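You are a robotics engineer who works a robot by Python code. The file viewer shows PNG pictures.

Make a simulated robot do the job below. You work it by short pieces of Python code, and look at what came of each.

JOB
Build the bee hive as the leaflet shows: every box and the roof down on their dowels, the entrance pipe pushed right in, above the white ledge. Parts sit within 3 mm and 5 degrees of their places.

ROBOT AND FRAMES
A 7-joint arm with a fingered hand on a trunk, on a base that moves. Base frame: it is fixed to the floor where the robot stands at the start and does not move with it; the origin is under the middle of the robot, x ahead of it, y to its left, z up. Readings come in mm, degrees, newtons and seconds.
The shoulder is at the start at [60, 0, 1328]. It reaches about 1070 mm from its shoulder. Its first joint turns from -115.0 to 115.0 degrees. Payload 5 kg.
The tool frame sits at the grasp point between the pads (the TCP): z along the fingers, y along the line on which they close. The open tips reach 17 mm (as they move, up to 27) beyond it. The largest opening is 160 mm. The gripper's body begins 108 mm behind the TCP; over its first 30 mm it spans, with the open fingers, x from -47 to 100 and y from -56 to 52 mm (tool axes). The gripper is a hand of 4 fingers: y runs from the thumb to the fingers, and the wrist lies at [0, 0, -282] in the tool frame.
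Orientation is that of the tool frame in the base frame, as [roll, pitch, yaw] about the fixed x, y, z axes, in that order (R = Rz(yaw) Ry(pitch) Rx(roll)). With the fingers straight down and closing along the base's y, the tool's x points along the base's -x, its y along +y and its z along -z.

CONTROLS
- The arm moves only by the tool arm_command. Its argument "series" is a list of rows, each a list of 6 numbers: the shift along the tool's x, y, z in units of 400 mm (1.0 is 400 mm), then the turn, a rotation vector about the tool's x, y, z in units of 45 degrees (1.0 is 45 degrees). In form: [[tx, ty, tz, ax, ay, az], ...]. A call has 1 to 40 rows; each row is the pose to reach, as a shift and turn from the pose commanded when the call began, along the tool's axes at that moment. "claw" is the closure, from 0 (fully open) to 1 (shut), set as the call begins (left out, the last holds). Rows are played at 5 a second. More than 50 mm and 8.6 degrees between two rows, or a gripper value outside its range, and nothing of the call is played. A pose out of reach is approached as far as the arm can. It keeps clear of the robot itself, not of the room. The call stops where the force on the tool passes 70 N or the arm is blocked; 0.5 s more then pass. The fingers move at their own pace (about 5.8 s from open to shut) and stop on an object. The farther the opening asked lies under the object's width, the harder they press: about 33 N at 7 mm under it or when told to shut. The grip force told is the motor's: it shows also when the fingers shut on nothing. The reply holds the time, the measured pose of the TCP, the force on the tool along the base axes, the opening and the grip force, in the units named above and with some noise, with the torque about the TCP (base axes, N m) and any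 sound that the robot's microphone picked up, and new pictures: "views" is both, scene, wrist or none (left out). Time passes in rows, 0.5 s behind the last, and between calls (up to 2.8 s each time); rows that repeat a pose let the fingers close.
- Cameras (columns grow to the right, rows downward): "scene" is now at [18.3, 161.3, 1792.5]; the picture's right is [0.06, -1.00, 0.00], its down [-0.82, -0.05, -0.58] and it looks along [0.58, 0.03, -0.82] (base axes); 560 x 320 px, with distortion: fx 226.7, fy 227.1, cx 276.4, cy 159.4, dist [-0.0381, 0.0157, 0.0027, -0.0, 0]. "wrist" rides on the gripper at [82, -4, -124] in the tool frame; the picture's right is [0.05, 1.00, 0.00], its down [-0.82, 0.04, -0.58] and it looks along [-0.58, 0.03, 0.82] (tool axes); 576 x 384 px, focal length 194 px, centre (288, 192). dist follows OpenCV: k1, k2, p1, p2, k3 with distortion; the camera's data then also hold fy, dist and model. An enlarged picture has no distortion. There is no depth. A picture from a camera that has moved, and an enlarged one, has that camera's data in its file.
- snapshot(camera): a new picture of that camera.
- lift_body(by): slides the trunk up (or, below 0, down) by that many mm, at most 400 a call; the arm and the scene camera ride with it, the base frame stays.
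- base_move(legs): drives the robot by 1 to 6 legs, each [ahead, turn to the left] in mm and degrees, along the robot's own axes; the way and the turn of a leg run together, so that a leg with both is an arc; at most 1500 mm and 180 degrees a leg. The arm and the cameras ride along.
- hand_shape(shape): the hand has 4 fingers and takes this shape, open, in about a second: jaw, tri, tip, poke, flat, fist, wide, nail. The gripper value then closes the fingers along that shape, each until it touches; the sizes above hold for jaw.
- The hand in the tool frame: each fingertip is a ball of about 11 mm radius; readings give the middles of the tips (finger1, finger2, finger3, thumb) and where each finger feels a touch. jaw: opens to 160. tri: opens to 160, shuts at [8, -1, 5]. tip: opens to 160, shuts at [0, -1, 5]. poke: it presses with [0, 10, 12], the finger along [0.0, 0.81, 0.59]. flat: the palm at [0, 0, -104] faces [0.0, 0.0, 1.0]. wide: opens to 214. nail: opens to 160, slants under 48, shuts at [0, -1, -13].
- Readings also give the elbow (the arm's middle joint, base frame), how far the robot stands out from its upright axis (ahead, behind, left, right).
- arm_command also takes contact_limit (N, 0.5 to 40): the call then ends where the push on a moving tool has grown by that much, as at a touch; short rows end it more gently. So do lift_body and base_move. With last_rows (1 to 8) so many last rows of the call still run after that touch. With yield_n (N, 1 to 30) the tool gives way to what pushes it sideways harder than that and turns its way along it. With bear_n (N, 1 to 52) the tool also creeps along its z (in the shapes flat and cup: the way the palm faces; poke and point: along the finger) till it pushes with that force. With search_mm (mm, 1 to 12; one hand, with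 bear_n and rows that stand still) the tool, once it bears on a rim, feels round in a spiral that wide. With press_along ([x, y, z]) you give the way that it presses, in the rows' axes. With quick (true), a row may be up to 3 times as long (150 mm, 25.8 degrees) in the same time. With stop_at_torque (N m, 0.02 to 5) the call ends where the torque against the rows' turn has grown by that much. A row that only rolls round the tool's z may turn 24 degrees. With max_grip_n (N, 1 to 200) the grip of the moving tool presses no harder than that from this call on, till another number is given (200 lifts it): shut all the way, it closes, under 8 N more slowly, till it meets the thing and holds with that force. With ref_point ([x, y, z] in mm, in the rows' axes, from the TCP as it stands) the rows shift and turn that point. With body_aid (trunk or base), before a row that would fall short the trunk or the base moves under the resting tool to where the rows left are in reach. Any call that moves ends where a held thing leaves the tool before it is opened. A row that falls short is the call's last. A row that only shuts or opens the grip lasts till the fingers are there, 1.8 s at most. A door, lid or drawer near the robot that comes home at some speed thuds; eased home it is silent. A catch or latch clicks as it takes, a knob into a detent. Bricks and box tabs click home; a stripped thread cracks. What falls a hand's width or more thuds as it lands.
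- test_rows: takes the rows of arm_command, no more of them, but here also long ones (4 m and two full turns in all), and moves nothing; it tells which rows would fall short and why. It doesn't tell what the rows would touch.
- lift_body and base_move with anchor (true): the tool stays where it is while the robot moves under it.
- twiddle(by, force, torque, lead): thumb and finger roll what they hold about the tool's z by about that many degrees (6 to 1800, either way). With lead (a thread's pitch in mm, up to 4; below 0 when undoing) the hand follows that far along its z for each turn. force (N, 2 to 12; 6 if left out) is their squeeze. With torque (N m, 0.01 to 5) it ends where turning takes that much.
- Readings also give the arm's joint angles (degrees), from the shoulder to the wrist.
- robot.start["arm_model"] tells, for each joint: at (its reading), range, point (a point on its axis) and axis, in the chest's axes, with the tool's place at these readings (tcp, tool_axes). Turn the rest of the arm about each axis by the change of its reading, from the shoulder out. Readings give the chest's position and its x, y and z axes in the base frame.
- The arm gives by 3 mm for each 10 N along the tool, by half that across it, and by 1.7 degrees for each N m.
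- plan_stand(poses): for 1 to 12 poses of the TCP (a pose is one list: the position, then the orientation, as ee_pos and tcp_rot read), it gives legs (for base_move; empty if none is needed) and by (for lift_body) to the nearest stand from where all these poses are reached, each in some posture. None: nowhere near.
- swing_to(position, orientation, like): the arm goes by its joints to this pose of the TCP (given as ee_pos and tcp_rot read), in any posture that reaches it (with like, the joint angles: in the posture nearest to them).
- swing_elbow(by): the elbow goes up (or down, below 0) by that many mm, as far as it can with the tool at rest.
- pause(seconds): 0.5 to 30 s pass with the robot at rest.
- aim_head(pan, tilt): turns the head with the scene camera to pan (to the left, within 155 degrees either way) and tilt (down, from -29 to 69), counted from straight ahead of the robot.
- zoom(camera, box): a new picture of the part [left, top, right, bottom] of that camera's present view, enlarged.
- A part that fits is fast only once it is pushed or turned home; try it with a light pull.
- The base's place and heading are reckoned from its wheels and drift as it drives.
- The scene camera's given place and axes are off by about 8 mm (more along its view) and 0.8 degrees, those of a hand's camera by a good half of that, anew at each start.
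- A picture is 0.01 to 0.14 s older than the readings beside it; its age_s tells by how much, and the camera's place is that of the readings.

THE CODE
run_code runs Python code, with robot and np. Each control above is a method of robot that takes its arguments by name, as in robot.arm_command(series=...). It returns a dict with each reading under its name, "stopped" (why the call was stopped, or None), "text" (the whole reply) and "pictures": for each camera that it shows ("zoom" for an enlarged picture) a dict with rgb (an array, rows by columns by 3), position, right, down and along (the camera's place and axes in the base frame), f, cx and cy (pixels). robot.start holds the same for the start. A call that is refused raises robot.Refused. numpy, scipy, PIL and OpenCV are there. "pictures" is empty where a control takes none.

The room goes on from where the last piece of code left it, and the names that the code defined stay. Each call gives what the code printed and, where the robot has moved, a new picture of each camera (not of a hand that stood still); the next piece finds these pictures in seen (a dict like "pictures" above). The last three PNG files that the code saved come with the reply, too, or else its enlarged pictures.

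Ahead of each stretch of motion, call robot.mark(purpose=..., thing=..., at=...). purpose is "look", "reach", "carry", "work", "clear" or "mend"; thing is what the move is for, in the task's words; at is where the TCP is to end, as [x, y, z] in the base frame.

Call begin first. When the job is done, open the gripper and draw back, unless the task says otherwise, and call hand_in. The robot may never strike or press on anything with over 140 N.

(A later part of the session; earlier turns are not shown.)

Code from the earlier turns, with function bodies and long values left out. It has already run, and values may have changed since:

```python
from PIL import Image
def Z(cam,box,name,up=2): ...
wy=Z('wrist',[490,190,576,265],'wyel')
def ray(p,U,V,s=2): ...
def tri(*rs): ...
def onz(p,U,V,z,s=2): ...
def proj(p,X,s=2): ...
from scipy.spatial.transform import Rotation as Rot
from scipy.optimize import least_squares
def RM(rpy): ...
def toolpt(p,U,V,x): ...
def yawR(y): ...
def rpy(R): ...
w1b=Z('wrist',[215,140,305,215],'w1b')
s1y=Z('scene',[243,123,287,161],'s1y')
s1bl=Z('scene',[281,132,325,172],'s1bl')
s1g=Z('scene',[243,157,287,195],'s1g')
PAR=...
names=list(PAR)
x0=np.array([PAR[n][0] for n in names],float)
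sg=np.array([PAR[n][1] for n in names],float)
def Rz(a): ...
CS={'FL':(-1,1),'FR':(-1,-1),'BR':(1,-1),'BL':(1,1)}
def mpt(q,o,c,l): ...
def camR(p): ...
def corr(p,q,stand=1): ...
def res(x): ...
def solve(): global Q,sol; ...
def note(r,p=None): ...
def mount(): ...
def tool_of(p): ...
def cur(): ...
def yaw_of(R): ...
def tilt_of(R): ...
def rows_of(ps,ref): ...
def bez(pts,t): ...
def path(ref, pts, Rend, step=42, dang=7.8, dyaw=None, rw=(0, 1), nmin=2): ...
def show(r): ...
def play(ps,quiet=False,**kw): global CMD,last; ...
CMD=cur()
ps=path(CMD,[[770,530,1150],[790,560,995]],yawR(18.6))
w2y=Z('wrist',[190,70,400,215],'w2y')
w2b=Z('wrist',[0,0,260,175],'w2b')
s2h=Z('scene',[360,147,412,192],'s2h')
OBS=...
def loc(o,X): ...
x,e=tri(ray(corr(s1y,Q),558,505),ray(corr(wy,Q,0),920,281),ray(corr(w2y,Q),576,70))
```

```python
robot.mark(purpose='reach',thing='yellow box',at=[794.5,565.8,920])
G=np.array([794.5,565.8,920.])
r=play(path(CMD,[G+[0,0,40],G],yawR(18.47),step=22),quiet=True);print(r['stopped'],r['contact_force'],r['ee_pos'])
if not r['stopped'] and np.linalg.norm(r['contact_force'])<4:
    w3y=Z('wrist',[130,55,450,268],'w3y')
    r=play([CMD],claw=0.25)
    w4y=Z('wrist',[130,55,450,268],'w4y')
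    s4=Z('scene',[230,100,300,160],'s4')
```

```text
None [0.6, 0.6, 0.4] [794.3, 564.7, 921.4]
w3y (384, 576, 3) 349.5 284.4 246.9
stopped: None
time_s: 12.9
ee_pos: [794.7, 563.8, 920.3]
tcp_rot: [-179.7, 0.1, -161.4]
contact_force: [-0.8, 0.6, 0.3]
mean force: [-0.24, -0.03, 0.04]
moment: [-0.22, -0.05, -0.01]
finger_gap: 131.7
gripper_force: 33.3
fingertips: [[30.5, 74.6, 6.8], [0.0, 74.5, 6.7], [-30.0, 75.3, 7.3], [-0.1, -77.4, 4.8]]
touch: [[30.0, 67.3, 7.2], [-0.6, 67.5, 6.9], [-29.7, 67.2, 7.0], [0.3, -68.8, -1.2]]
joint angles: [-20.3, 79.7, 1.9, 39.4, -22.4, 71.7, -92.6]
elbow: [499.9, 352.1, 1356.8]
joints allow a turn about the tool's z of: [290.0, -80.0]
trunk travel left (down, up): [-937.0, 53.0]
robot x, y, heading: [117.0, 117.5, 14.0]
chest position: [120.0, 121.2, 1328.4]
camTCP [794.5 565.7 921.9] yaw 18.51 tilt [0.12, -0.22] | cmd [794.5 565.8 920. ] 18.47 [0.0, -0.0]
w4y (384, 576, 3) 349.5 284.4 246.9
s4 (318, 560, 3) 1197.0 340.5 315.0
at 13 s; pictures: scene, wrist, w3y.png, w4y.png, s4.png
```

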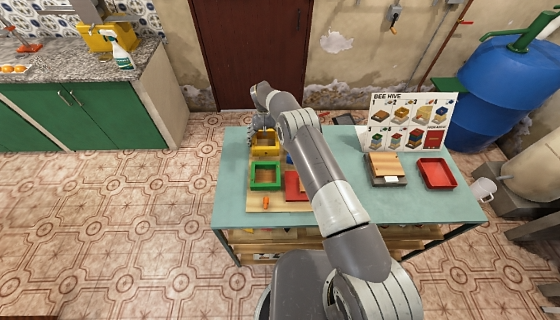

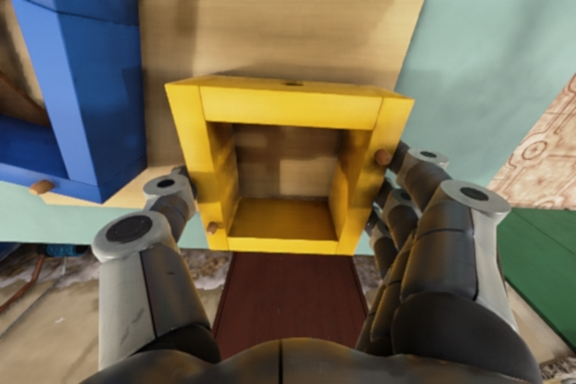

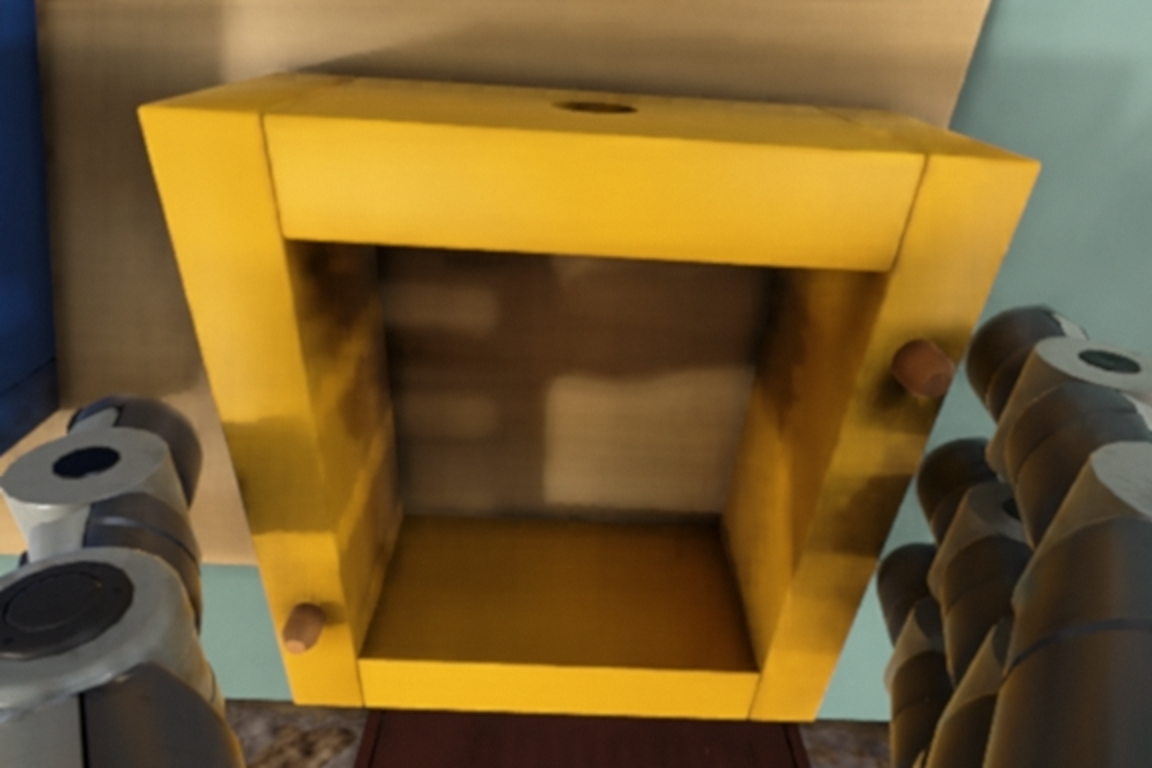

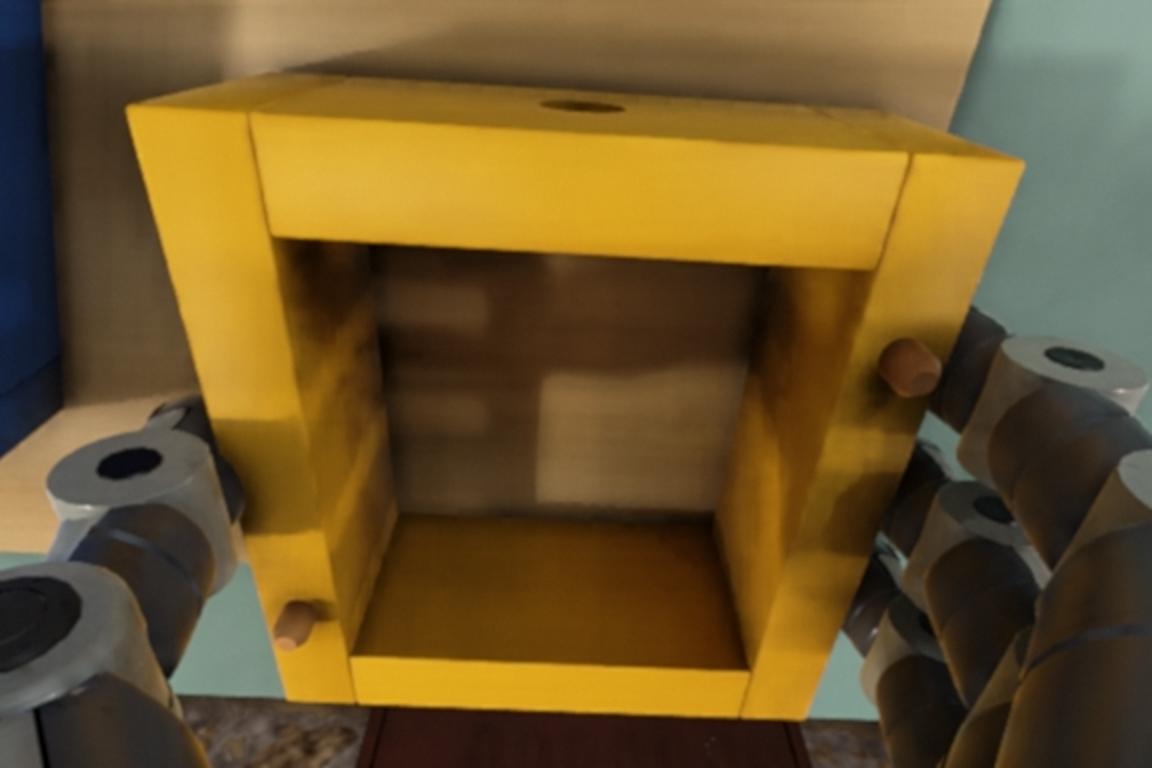

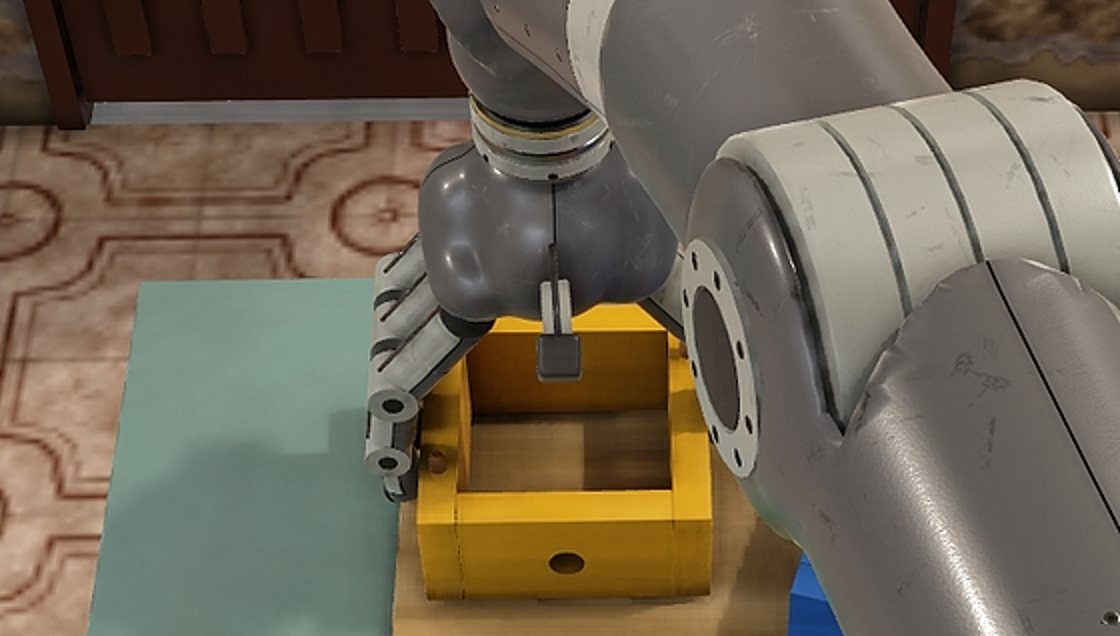

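```python
def curve(P,pts,rad):
    V=[np.array(P,float)]+[np.array(p,float) for p in pts];C=[V[0]]
    rad=[rad]*(len(V)-2) if np.isscalar(rad) else rad
    for i in range(1,len(V)-1):
        a=V[i-1]-V[i];b=V[i+1]-V[i];la=np.linalg.norm(a);lb=np.linalg.norm(b)
        ra=min(rad[i-1],la*(1 if i==1 else .5));rb=min(rad[i-1],lb*(1 if i==len(V)-2 else .5))
        C+=[bez([V[i]+a/la*ra,V[i],V[i]+b/lb*rb],t) for t in np.linspace(0,1,30)]
    C=np.array(C+[V[-1]]);L=np.r_[0,np.cumsum(np.linalg.norm(np.diff(C,axis=0),axis=1)+1e-9)]
    s=np.linspace(0,L[-1],600);return np.stack([np.interp(s,L,C[:,k]) for k in range(3)],1),s
def route(ref,pts,Rend,rad=50,step=42,dang=7.8,dyaw=0,rw=(0,0),ramp=(.25,.5,.75)):
    # rw: mm at start / end without turning
    P,R=ref;C,L=curve(P,pts,rad)
    w=np.clip((L-rw[0])/(L[-1]-rw[0]-rw[1]),0,1)
    rv=Rot.from_matrix((Rz(dyaw)@R).T@Rend).as_rotvec();ang=abs(dyaw)+np.degrees(np.linalg.norm(rv))
    cost=np.r_[0,np.cumsum(np.maximum(np.diff(L)/step,np.diff(w)*ang/dang))];tot=cost[-1];ramp=list(ramp)
    v=np.array(ramp+[1]*max(int(np.ceil(tot-2*sum(ramp))),0)+ramp[::-1],float);cs=np.cumsum(v)/v.sum()*tot
    out=[]
    for c in cs:
        ww=np.interp(c,cost,w)
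        out.append((np.array([np.interp(c,cost,C[:,k]) for k in range(3)]),Rz(dyaw*ww)@R@Rot.from_rotvec(rv*ww).as_matrix()))
    return out
OBS+=[(w3y,1,[('y','FR','t',137,107),('y','FL','t',1042,161),('y','BL','t',814,722),('y','BR','t',294,704),('y','FR','i',284,237),('y','FL','i',891,272),('y','BL','i',760,673),('y','BR','i',358,657),('y','FR','b',279,72)])]
solve();print()
U=Rz(Q['ha'])@[1,0,0];V=Rz(Q['ha'])@[0,1,0];EZ=np.array([0,0,1.])
H=np.array([Q['hx'],Q['hy'],0])
robot.mark(purpose='carry',thing='yellow box',at=[float(H[0]),float(H[1]),960.])
ps=route(CMD,[CMD[0]+[0,0,110],H+V*200+EZ*1030,H+EZ*1030,H+EZ*998],yawR(Q['ha']),rad=[45,150,40],rw=(60,0))
print(len(ps));r=play(ps)
w5y=Z('wrist',[130,30,450,268],'w5y')
w5f=Z('wrist',[190,35,400,120],'w5f')
s5=Z('scene',[355,125,425,195],'s5')
```

```text
s0=-11.77±2.57 s1=-2.11±2.40 s2=-0.19±4.30 s3=0.24±0.07 s4=0.38±0.06 s5=0.32±0.04 w0=-1.41±2.52 w1=-1.32±2.24 w2=-2.64±3.73 w3=0.39±0.05 w4=0.10±0.04 w5=0.25±0.04 sf=-0.15±0.31 wf=-0.42±0.16 ox=3.25±0.58 oy=-2.22±0.68 oa=-0.29±0.03 W=134.85±0.12 T=17.72±0.07 zb=871.52±3.36 zh=911.69±3.42 Hy=58.84±0.21 Hb=58.14±0.23 Hg=38.59±0.16 Hr=16.55±0.26 Hh=18.72±0.36 Wr=150.49±0.20 Wh=134.92±0.21 yx=792.46±2.78 yy=563.99±2.61 ya=18.22±0.06 bx=789.48±2.81 by=364.55±2.63 ba=1.29±0.07 gx=610.11±2.73 gy=501.61±2.55 ga=17.78±0.07 rx=614.07±2.76 ry=329.32±2.57 ra=17.79±0.09 hx=832.21±2.91 hy=-34.03±2.70 ha=18.01±0.09 px=480.99±2.69 py=456.49±2.51 pa=15.03±0.27 Rp=12.56±0.08 Lp=27.97±0.14
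2.6 2.1 3.1 2.5 1.8 1.9 2.6 3.0 4.3 2.6 2.9 3.7 2.1 1.5 1.8 1.5 3.8 1.7 4.3 4.6 2.6 4.9 
21
stopped: None
time_s: 18.3
ee_pos: [832.9, -34.1, 999.4]
tcp_rot: [-179.9, 0.1, -161.9]
contact_force: [-0.8, -0.1, -3.0]
moment: [-0.02, 0.01, -0.02]
finger_gap: 131.0
gripper_force: 32.8
fingertips: [[30.5, 74.6, 6.8], [0.0, 74.5, 6.7], [-30.0, 75.3, 7.3], [-0.1, -77.4, 4.8]]
touch: [[30.1, 66.9, 7.0], [0.3, 67.4, 7.1], [-30.3, 67.3, 7.6], [0.2, -68.6, -0.7]]
joint angles: [30.4, 57.4, 3.1, 72.4, -19.1, 58.5, -136.3]
elbow: [512.5, 38.1, 1504.0]
joints allow a turn about the tool's z of: [360.0, -50.0]
trunk travel left (down, up): [-937.0, 53.0]
robot x, y, heading: [117.0, 117.5, 14.0]
chest position: [120.2, 120.7, 1327.6]
camTCP [831.6 -34.4 999. ] yaw 18.08 tilt [0.04, -0.1] | cmd [832.2 -34.  998. ] 18.01 [0.0, -0.0]
w5y (384, 576, 3) 313.3 284.8 261.4
w5f (384, 576, 3) 532.6 268.8 506.1
s5 (318, 560, 3) 1017.8 -235.9 157.7
at 18 s; pictures: scene, wrist, w5y.png, w5f.png, s5.png
```

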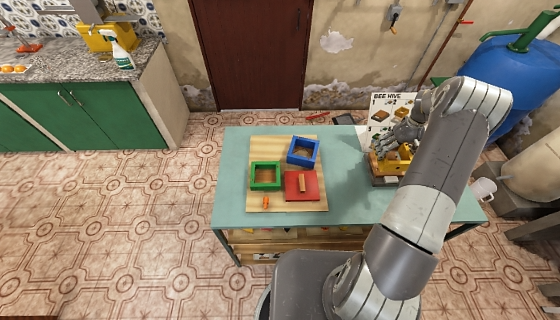

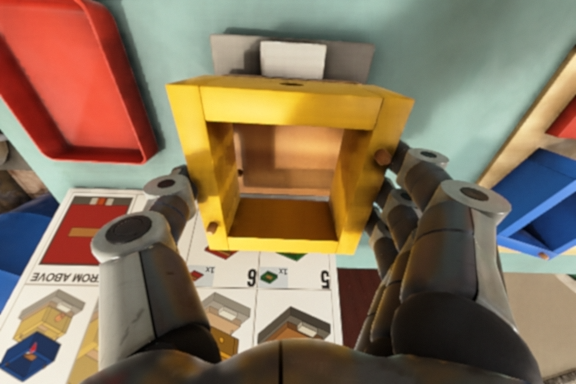

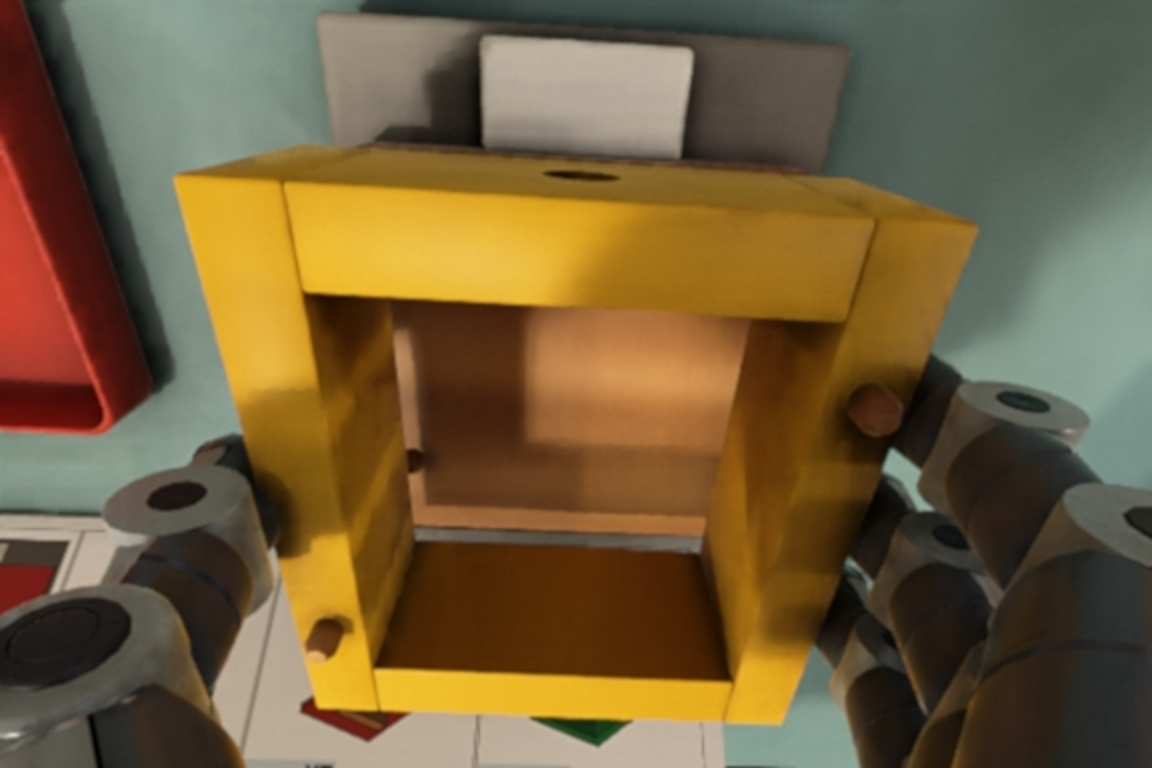

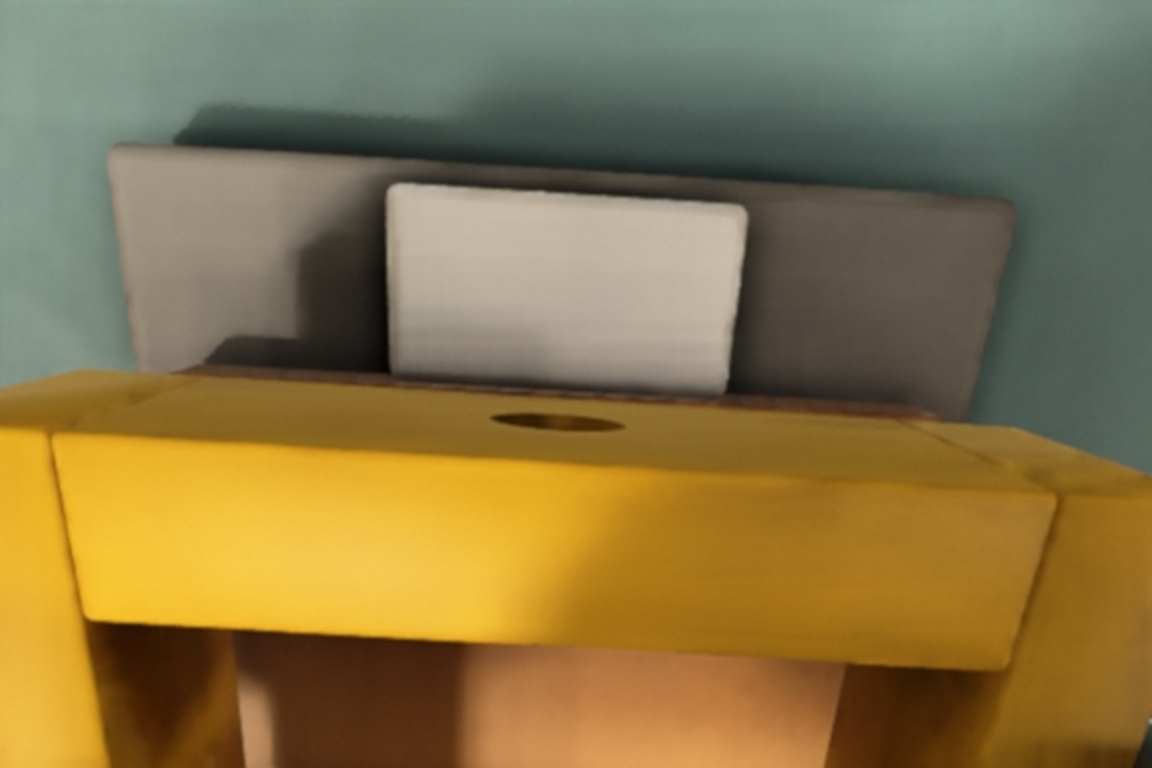

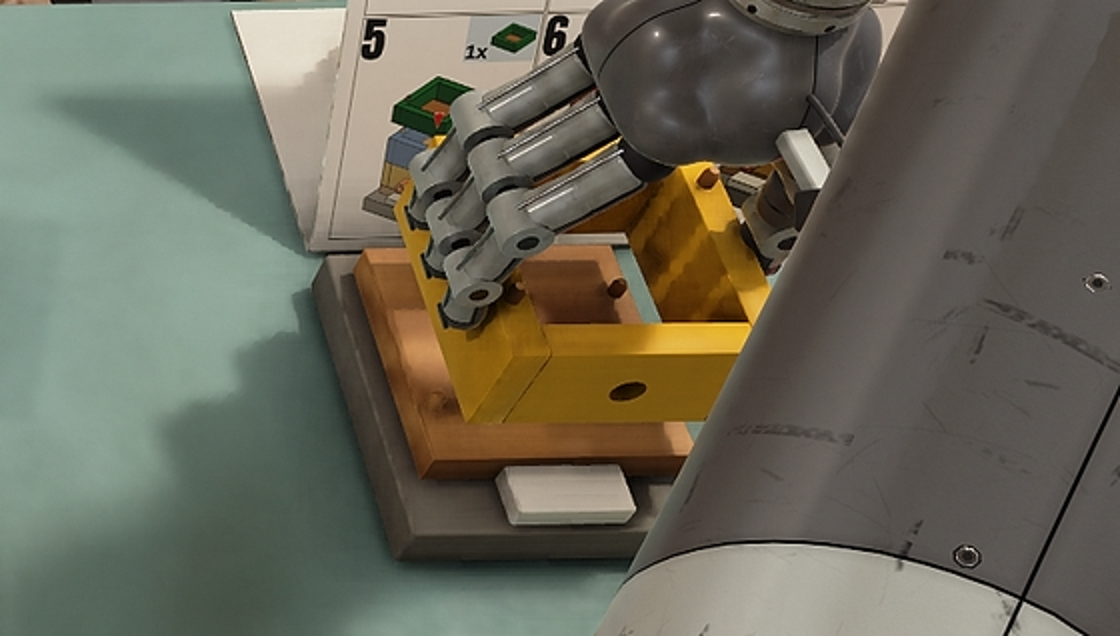

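```python
from scipy.ndimage import map_coordinates,gaussian_filter
import cv2
def edgepts(c,A,B,n=25,rng=4,t0=.06,t1=.94,thr=4):
    im=gaussian_filter(c['rgb'].astype(float),(.7,.7,0));a,b=proj(c,A,1),proj(c,B,1)
    d=(b-a)/np.linalg.norm(b-a);nn=np.array([-d[1],d[0]]);o=np.arange(-rng,rng+.01,.25);out=[]
    for t in np.linspace(t0,t1,n):
        m=a+(b-a)*t
        if not(rng+2<m[0]<im.shape[1]-rng-2 and rng+2<m[1]<im.shape[0]-rng-2): continue
        pr=0
        for k in(-2,-1,0,1,2):
            P=m+k*d+o[:,None]*nn-.5
            pr=pr+np.stack([map_coordinates(im[...,ch],[P[:,1],P[:,0]],order=1) for ch in range(3)],1)/5
        g=np.linalg.norm(pr[4:]-pr[:-4],axis=1);oo=o[2:-2];i=g.argmax()
        if g[i]<thr or i<2 or i>len(g)-3: continue
        lo,hi=max(i-4,0),min(i+5,len(g));w=np.maximum(g[lo:hi]-.6*g[i],0)
        out.append(m+nn*(w@oo[lo:hi])/w.sum())
    return np.array(out).reshape(-1,2)
def ldist(c,A,B,P):
    a,b=proj(c,A,1),proj(c,B,1);d=(b-a)/np.linalg.norm(b-a);return (P-a)@np.array([-d[1],d[0]])
def efit(model,x,sig,rngs=(7,3,2.5),name=None):
    # model(x)-> list of (cam,A,B[,t0,t1])
    x=np.array(x,float);xi=x.copy();sig=np.array(sig,float)
    for rng in rngs:
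        PT=[edgepts(*s[:3],rng=rng,**(dict(t0=s[3],t1=s[4]) if len(s)>3 else {})) for s in model(x)]
        f=lambda x:np.concatenate([ldist(*s[:3],P)/.4 for s,P in zip(model(x),PT)]+[(x-xi)/sig])
        so=least_squares(f,x,loss='cauchy',f_scale=max(rng/2.5,1),x_scale=sig);x=so.x
    print('edges',[(len(P),round(float(np.median(ldist(*s[:3],P))),2) if len(P) else None) for s,P in zip(model(x),PT)])
    if name:
        ims={}
        for s,P in zip(model(x),PT):
            im=ims.setdefault(id(s[0]),cv2.resize(s[0]['rgb'],None,fx=2,fy=2,interpolation=cv2.INTER_CUBIC))
            a,b=proj(s[0],s[1])-.5,proj(s[0],s[2])-.5
            cv2.line(im,tuple(int(v*16) for v in a),tuple(int(v*16) for v in b),(0,255,255),1,cv2.LINE_AA,4)
            for p in P: cv2.circle(im,tuple(int((v*2-.5)*16) for v in p),24,(255,0,255),-1,cv2.LINE_AA,4)
        for i,im in enumerate(ims.values()): Image.fromarray(im).save(f'{name}{i}.png')
    return x
def sq(T,R,w,z,sides='FRBL'):
    C={k:T+R@np.array([a*w,b*w,z]) for k,(a,b) in CS.items()}
    E={'F':('FL','FR'),'R':('FR','BR'),'B':('BR','BL'),'L':('BL','FL')}
    return [(C[E[s][0]],C[E[s][1]]) for s in sides]
def pose6(x): return np.array(x[:3]),Rz(x[3])@Rot.from_rotvec(np.radians([x[4],x[5],0])).as_matrix()
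# per-view noise in the bundle fit
VIEW={}
def vkey(p): return tuple(np.round(p['position'],1))
_corr=corr
def corr(p,q,stand=1):
    c=_corr(p,q,stand);k=VIEW.get(vkey(p))
    if k and k+'x' in q: c['position']=c['position']+np.array([q[k+'x'],q[k+'y'],q[k+'z']])
    return c
def addviews():
    global names,x0,sg
    for p,st,ob in OBS:
        if vkey(p) not in VIEW:
            k=VIEW[vkey(p)]=f'v{len(VIEW)}'
            for a in 'xyz': PAR[k+a]=(0,.6)
    names=list(PAR);x0=np.array([PAR[n][0] for n in names],float);sg=np.array([PAR[n][1] for n in names],float)
PAR['wf']=(0,.3)
addviews();solve();print()
np.set_printoptions(precision=2,suppress=True,linewidth=160)
c=corr(w5y,Q);cf=corr(w5f,Q);W=Q['W']
def mbox(x):
    T,R=pose6(x);t,h=x[6],x[7]
    return [(c,*e) for e in sq(T,R,W/2,h)+sq(T,R,W/2-t,h)+sq(T,R,W/2-t,0,'RBL')+sq(T,R,W/2,0,'F')]
xb=efit(mbox,[830,-36,948,18,0,0,Q['T'],Q['Hy']],[10,10,10,3,3,3,1,2],rngs=(9,4,2.5),name='fb');print('box',xb)
print('base FRb',onz(cf,205,365,Q['zh']-Q['Hh']),loc('h',onz(cf,205,365,Q['zh']-Q['Hh'])))
for nm,q,z in [('ledge',(387,183),Q['zh']-6),('ledge',(748,204),Q['zh']-6),('slab',(107,144),Q['zh']-Q['Hh']),('slab',(1018,199),Q['zh']-Q['Hh'])]: print(nm,loc('h',onz(cf,*q,z)))
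for q in [(420,525),(700,536)]: print('far',loc('h',onz(c,*q,Q['zh'])))
print('box in base',loc('h',xb[:3]),xb[3]-Q['ha'])
```

```text
s0=-9.17±2.85 s1=0.74±2.41 s2=0.52±4.32 s3=0.47±0.08 s4=0.26±0.09 s5=0.23±0.07 w0=-1.83±2.57 w1=-0.03±2.16 w2=-0.87±3.57 w3=0.29±0.06 w4=0.23±0.06 w5=0.11±0.07 sf=0.23±0.32 wf=0.18±0.18 ox=3.97±0.98 oy=-1.07±1.02 oa=-0.30±0.03 W=134.65±0.20 T=17.68±0.07 zb=870.32±3.26 zh=910.39±3.32 Hy=58.67±0.24 Hb=58.22±0.25 Hg=38.63±0.17 Hr=16.53±0.30 Hh=18.69±0.35 Wr=150.24±0.26 Wh=134.70±0.28 yx=794.97±2.76 yy=564.73±2.68 ya=18.41±0.10 bx=792.22±2.77 by=365.41±2.68 ba=1.46±0.10 gx=612.53±2.69 gy=501.72±2.60 ga=17.94±0.10 rx=617.01±2.71 ry=329.91±2.61 ra=17.95±0.11 hx=835.72±2.91 hy=-31.97±2.78 ha=18.18±0.11 px=483.65±2.65 py=456.38±2.56 pa=15.16±0.27 Rp=12.54±0.08 Lp=27.93±0.15 v0x=-0.23±0.53 v0y=0.12±0.53 v0z=-0.35±0.50 v1x=0.27±0.54 v1y=-0.13±0.53 v1z=0.50±0.47 v2x=-0.07±0.51 v2y=0.25±0.53 v2z=0.02±0.40 v3x=0.08±0.46 v3y=0.02±0.44 v3z=0.05±0.48 v4x=-0.52±0.46 v4y=-0.57±0.46 v4z=0.09±0.43 v5x=0.12±0.50 v5y=0.04±0.45 v5z=0.29±0.54 v6x=0.30±0.47 v6y=0.22±0.46 v6z=-0.64±0.46
2.4 1.5 2.6 1.8 1.8 2.1 1.6 2.0 3.0 2.3 2.8 4.3 2.0 1.5 1.3 1.3 3.6 1.0 4.4 4.3 3.0 3.3 
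edges [(8, 0.09), (17, -0.24), (25, -0.32), (15, -0.27), (0, None), (25, -0.12), (25, 0.59), (14, 0.04), (19, -0.1), (24, 0.26), (20, -0.41), (20, 0.33)]
box [831.36 -35.82 949.5   18.22   0.03  -1.04  17.58  58.7 ]
base FRb [ 791.82 -116.25  891.7 ] [-68.01 -66.38 891.7 ]
ledge [-96.05 -30.35 904.39]
ledge [-96.35  28.65 904.39]
slab [-99.4  -78.81 891.7 ]
slab [-99.99  77.25 891.7 ]
far [ 66.99 -59.82 910.39]
far [ 66.9   57.49 910.39]
box in base [ -5.35  -2.3  949.5 ] 0.036504234908171895
at 18 s; pictures: fb0.png
```

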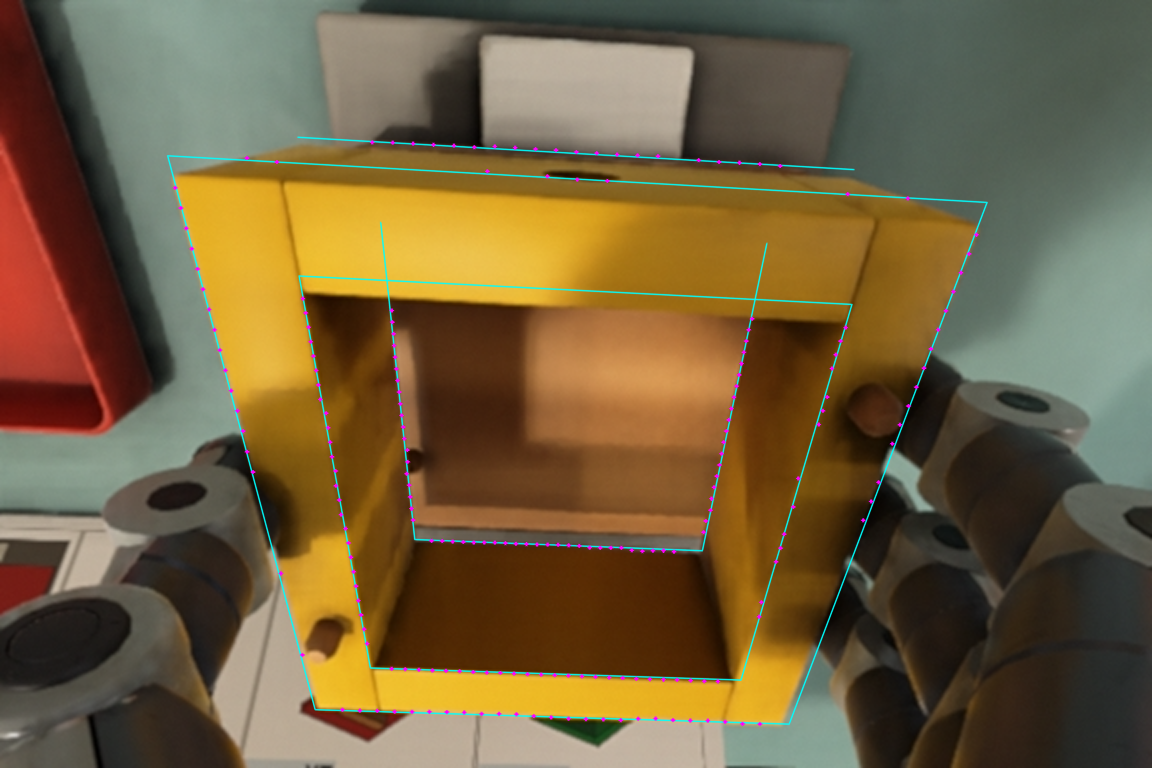

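```python
def pnp(c,obs,x,h,W_=None):
    W_=W_ or W
    L=np.array([[CS[k][0]*(W_/2-(Q['T'] if l in 'ij' else 0)),CS[k][1]*(W_/2-(Q['T'] if l in 'ij' else 0)),h if l in 'ti' else 0] for k,l,_,_ in obs]);uv=np.array([o[2:] for o in obs])+.5
    def f(x): T,R=pose6(x);return (proj(c,T+L@R.T)-uv).ravel()
    so=least_squares(f,x);print('pnp',so.x,np.abs(so.fun).max().round(1));return so.x
xi=pnp(c,[('FR','t',175,176),('FL','t',978,225),('BL','t',781,724),('BR','t',317,709),('FR','i',304,292),('FL','i',846,322),('BL','i',732,681),('BR','i',373,667),('FR','b',302,144),('BR','j',414,541),('BL','j',702,553)],[832,-35,948,18,0,0],Q['Hy'])
xb=efit(mbox,list(xi)+[Q['T'],Q['Hy']],[10,10,10,3,3,3,1,2],rngs=(2.5,2),name='fb');print('box',xb)
print('box in base',loc('h',xb[:3]),xb[3]-Q['ha'])
def mbase(x):
    T=np.array([x[0],x[1],0]);R=Rz(x[2]);z=x[3];P=lambda u,v,w:T+R@np.array([u,v,w])
    zs=z-Q['Hh'];zl=z-6
    return [(c,P(W/2,-55,z),P(W/2,55,z)),(cf,P(-W/2,-66,zs),P(-W/2,-35,zs)),(cf,P(-W/2,35,zs),P(-W/2,66,zs)),
     (cf,P(-x[4],-72,zs),P(-x[4],72,zs)),(cf,P(-96,x[5],zs),P(-70,x[5],zs)),(cf,P(-96,-x[5],zs),P(-70,-x[5],zs)),
     (cf,P(-x[6],-26,zl),P(-x[6],26,zl)),(cf,P(-93,x[7],zl),P(-71,x[7],zl)),(cf,P(-93,-x[7],zl),P(-71,-x[7],zl))]
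xh=efit(mbase,list(H[:2]*0+np.array([Q['hx'],Q['hy']])-.8*V[:2]-.5*U[:2])+[Q['ha'],Q['zh'],99.3,78,95.8,29.5],[5,5,2,1,3,3,3,3],rngs=(3,2.5),name='fh');print(xh)
print('box rel',Rz(-xh[2])@(xb[:3]-np.r_[xh[:2],xh[3]]),xb[3]-xh[2])
```

```text
pnp [833.44 -35.15 948.16  17.9    0.2   -0.08] 3.4
edges [(25, 0.03), (22, -0.12), (24, 0.22), (23, 0.04), (25, -0.13), (23, 0.1), (25, -0.01), (10, -0.13), (21, 0.05), (25, -0.01), (19, -0.01), (25, 0.09)]
box [832.98 -35.45 948.92  17.97   0.28   0.28  17.61  58.21]
box in base [ -3.69  -2.45 948.92] -0.21044389332907798
edges [(25, 0.01), (25, -0.05), (25, 0.0), (25, 0.03), (25, -0.18), (25, -0.09), (25, 0.01), (25, 0.11), (25, 0.09)]
[835.06 -32.93  18.24 910.94  98.96  78.23  95.23  29.78]
box rel [-2.76 -1.74 37.98] -0.26831813368598745
at 18 s; pictures: fb0.png, fh0.png, fh1.png
```

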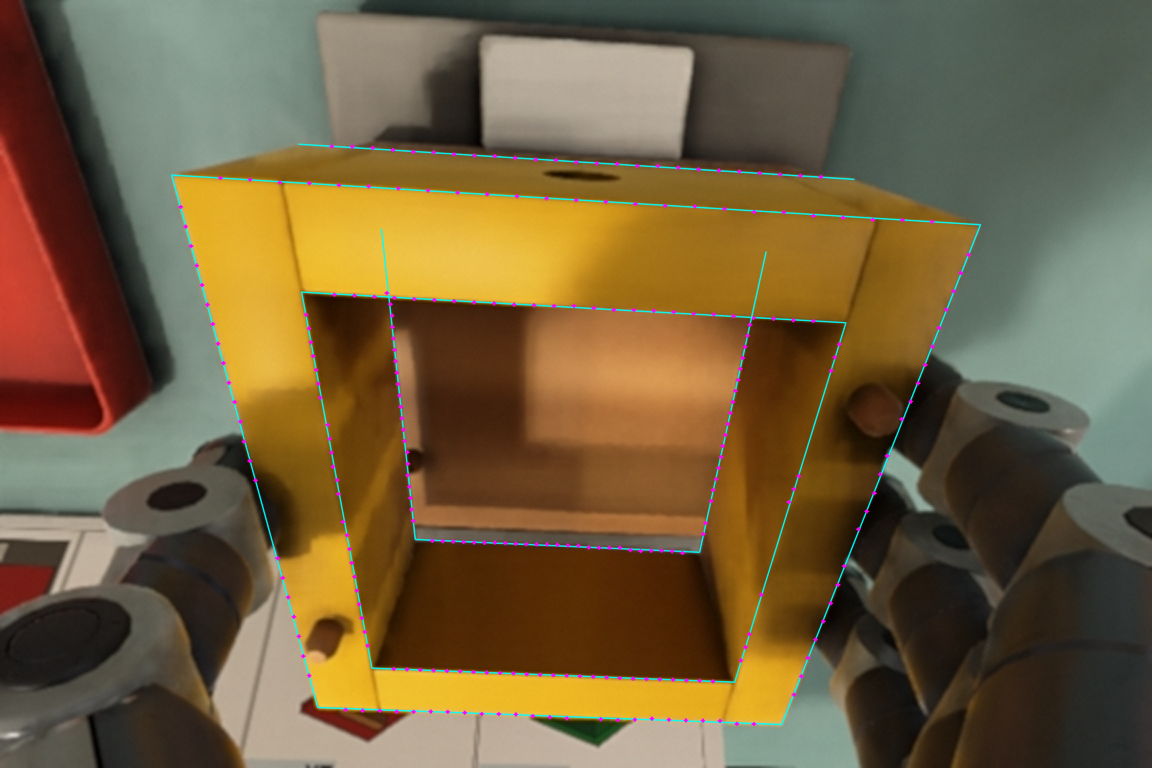

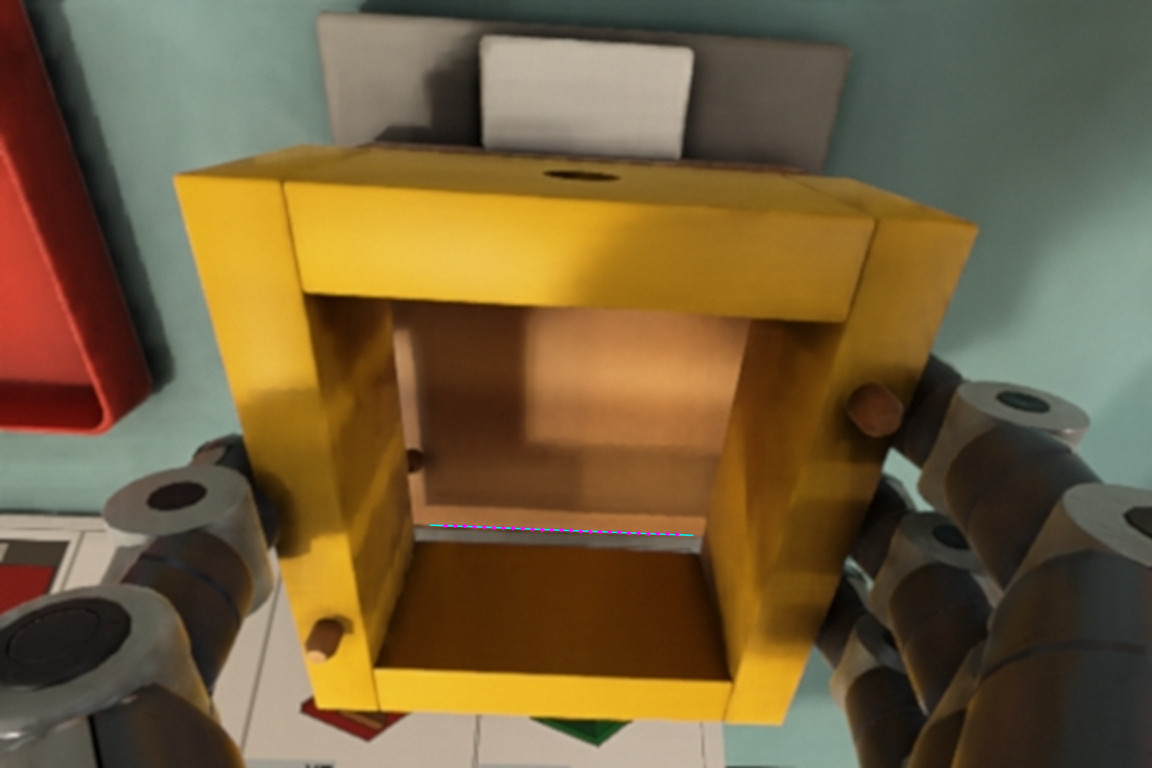

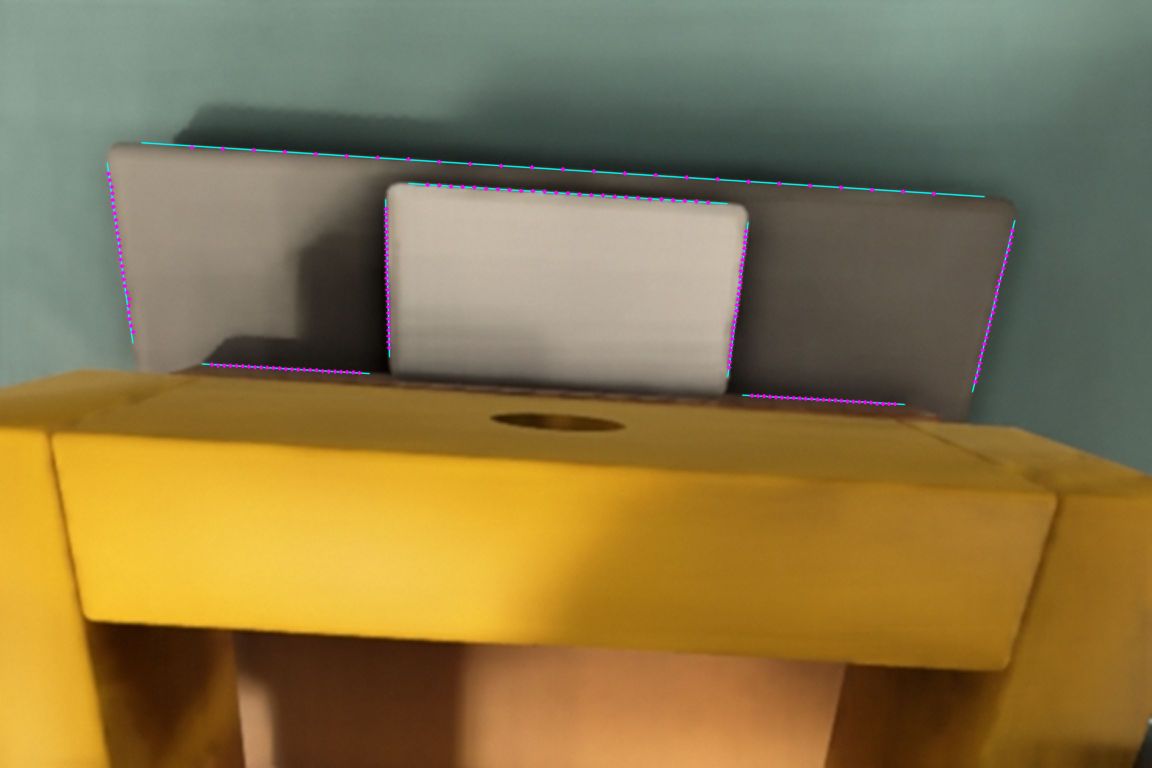

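```python
S=CMD[0]+U*2.76+V*1.74-EZ*38;Rs=Rz(.27)@CMD[1]
robot.mark(purpose='carry',thing='yellow box',at=[float(a) for a in S])
r=play([(S+EZ*z,Rs) for z in (30,20,14)],quiet=True);print(r['contact_force'],r['ee_pos'])
r=play([(S+EZ*z,Rs) for z in (10,7,4,1,-1,-3)],contact_limit=8)
print('seat',S)
w6y=Z('wrist',[130,30,450,268],'w6y')
s6=Z('scene',[362,145,412,190],'s6')
```

```text
[-1.3, 0.0, -2.2] [833.8, -32.3, 975.0]
stopped: stopped in row 6: the force on the tool changed by as much as was asked; the commanded pose now lies on the row's line, as far along as the tool got
time_s: 21.7
ee_pos: [834.9, -32.5, 962.5]
tcp_rot: [-179.6, 0.3, -161.7]
contact_force: [-1.2, 0.1, 1.1]
moment: [0.01, -0.07, 0.04]
finger_gap: 130.0
gripper_force: 32.8
fingertips: [[30.1, 75.1, 6.4], [0.0, 74.5, 6.7], [-30.0, 75.3, 7.3], [-0.1, -77.4, 4.8]]
touch: [[30.1, 66.6, 5.6], [0.7, 67.1, 7.4], [-30.1, 66.6, 6.8], [0.0, -69.4, -0.9]]
joint angles: [30.3, 61.1, 3.3, 71.3, -18.7, 55.0, -134.8]
elbow: [524.0, 36.0, 1481.6]
joints allow a turn about the tool's z of: [360.0, -50.0]
trunk travel left (down, up): [-937.0, 53.0]
robot x, y, heading: [117.0, 117.5, 14.0]
chest position: [119.9, 120.9, 1327.6]
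stopped in row 6: the force on the tool changed by as much as was asked; the commanded pose now lies on the row's line, as far along as the tool got
camTCP [834.91 -32.68 963.17] yaw 18.25 tilt [0.42, -0.33] | cmd [834.91 -32.68 963.17] 18.25 [0.42, -0.33]
seat [834.3  -31.52 960.  ]
w6y (384, 576, 3) 313.3 284.8 261.4
s6 (318, 560, 3) 1588.0 -502.2 103.2
at 22 s; pictures: scene, wrist, w6y.png, s6.png
```

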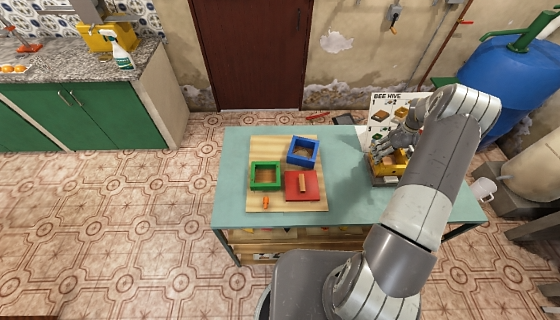

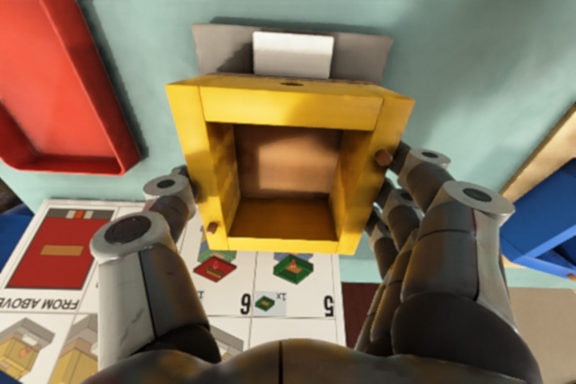

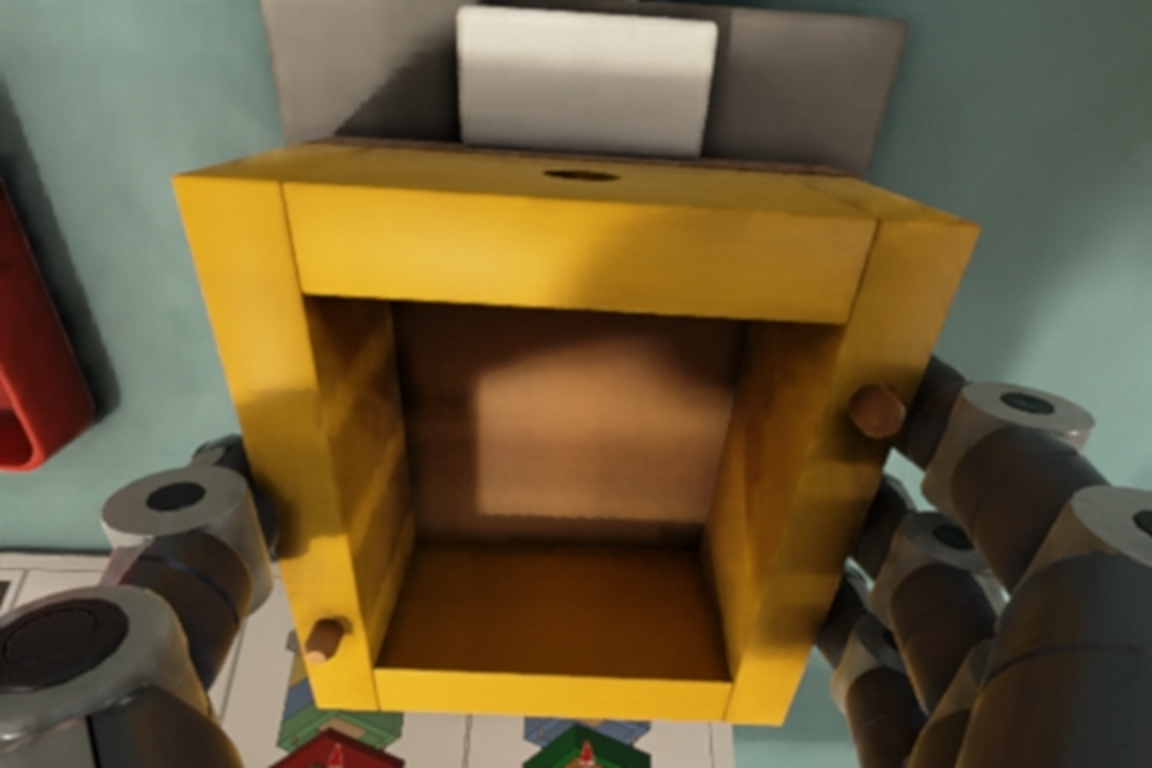

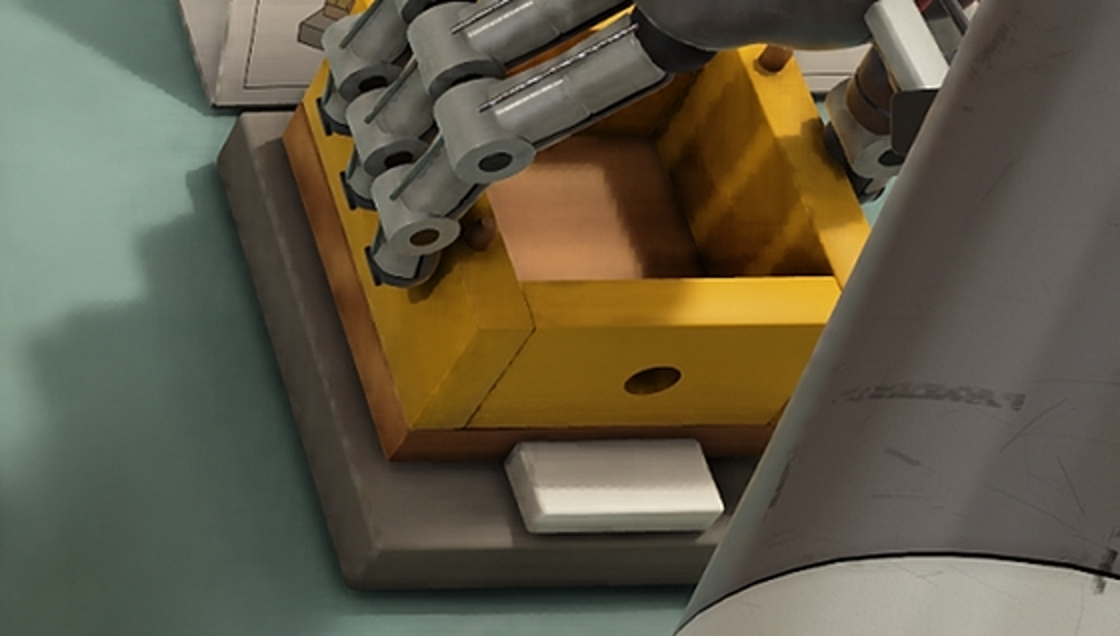

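```python
robot.mark(purpose='work',thing='yellow box',at=[float(a) for a in S])
r=play([CMD]*6,bear_n=25)
w7y=Z('wrist',[130,30,450,268],'w7y')
s7=Z('scene',[362,145,412,190],'s7')
```

```text
stopped: None
time_s: 23.1
ee_pos: [835.4, -32.3, 961.5]
tcp_rot: [-179.7, 0.4, -161.7]
contact_force: [-4.3, 2.6, 21.3]
mean force: [-3.26, 1.71, 16.98]
moment: [-0.13, -0.05, 0.07]
finger_gap: 129.5
gripper_force: 33.0
fingertips: [[30.0, 77.0, 6.2], [0.5, 75.4, 5.9], [-29.7, 74.3, 5.4], [-0.1, -77.4, 4.8]]
touch: [[29.3, 68.0, 6.2], [-0.5, 67.0, 5.5], [-30.4, 68.6, 7.0], [0.1, -68.3, 1.0]]
joint angles: [30.4, 61.8, 3.4, 70.3, -18.9, 55.6, -135.2]
elbow: [523.8, 36.7, 1478.6]
joints allow a turn about the tool's z of: [360.0, -50.0]
trunk travel left (down, up): [-937.0, 53.0]
robot x, y, heading: [117.0, 117.5, 14.0]
chest position: [117.9, 121.5, 1326.8]
camTCP [834.96 -33.68 961.8 ] yaw 18.34 tilt [0.32, -0.21] | cmd [834.96 -33.68 961.8 ] 18.34 [0.32, -0.21]
w7y (384, 576, 3) 313.3 284.8 261.4
s7 (318, 560, 3) 1588.0 -502.2 103.2
at 23 s; pictures: scene, wrist, w7y.png, s7.png
```

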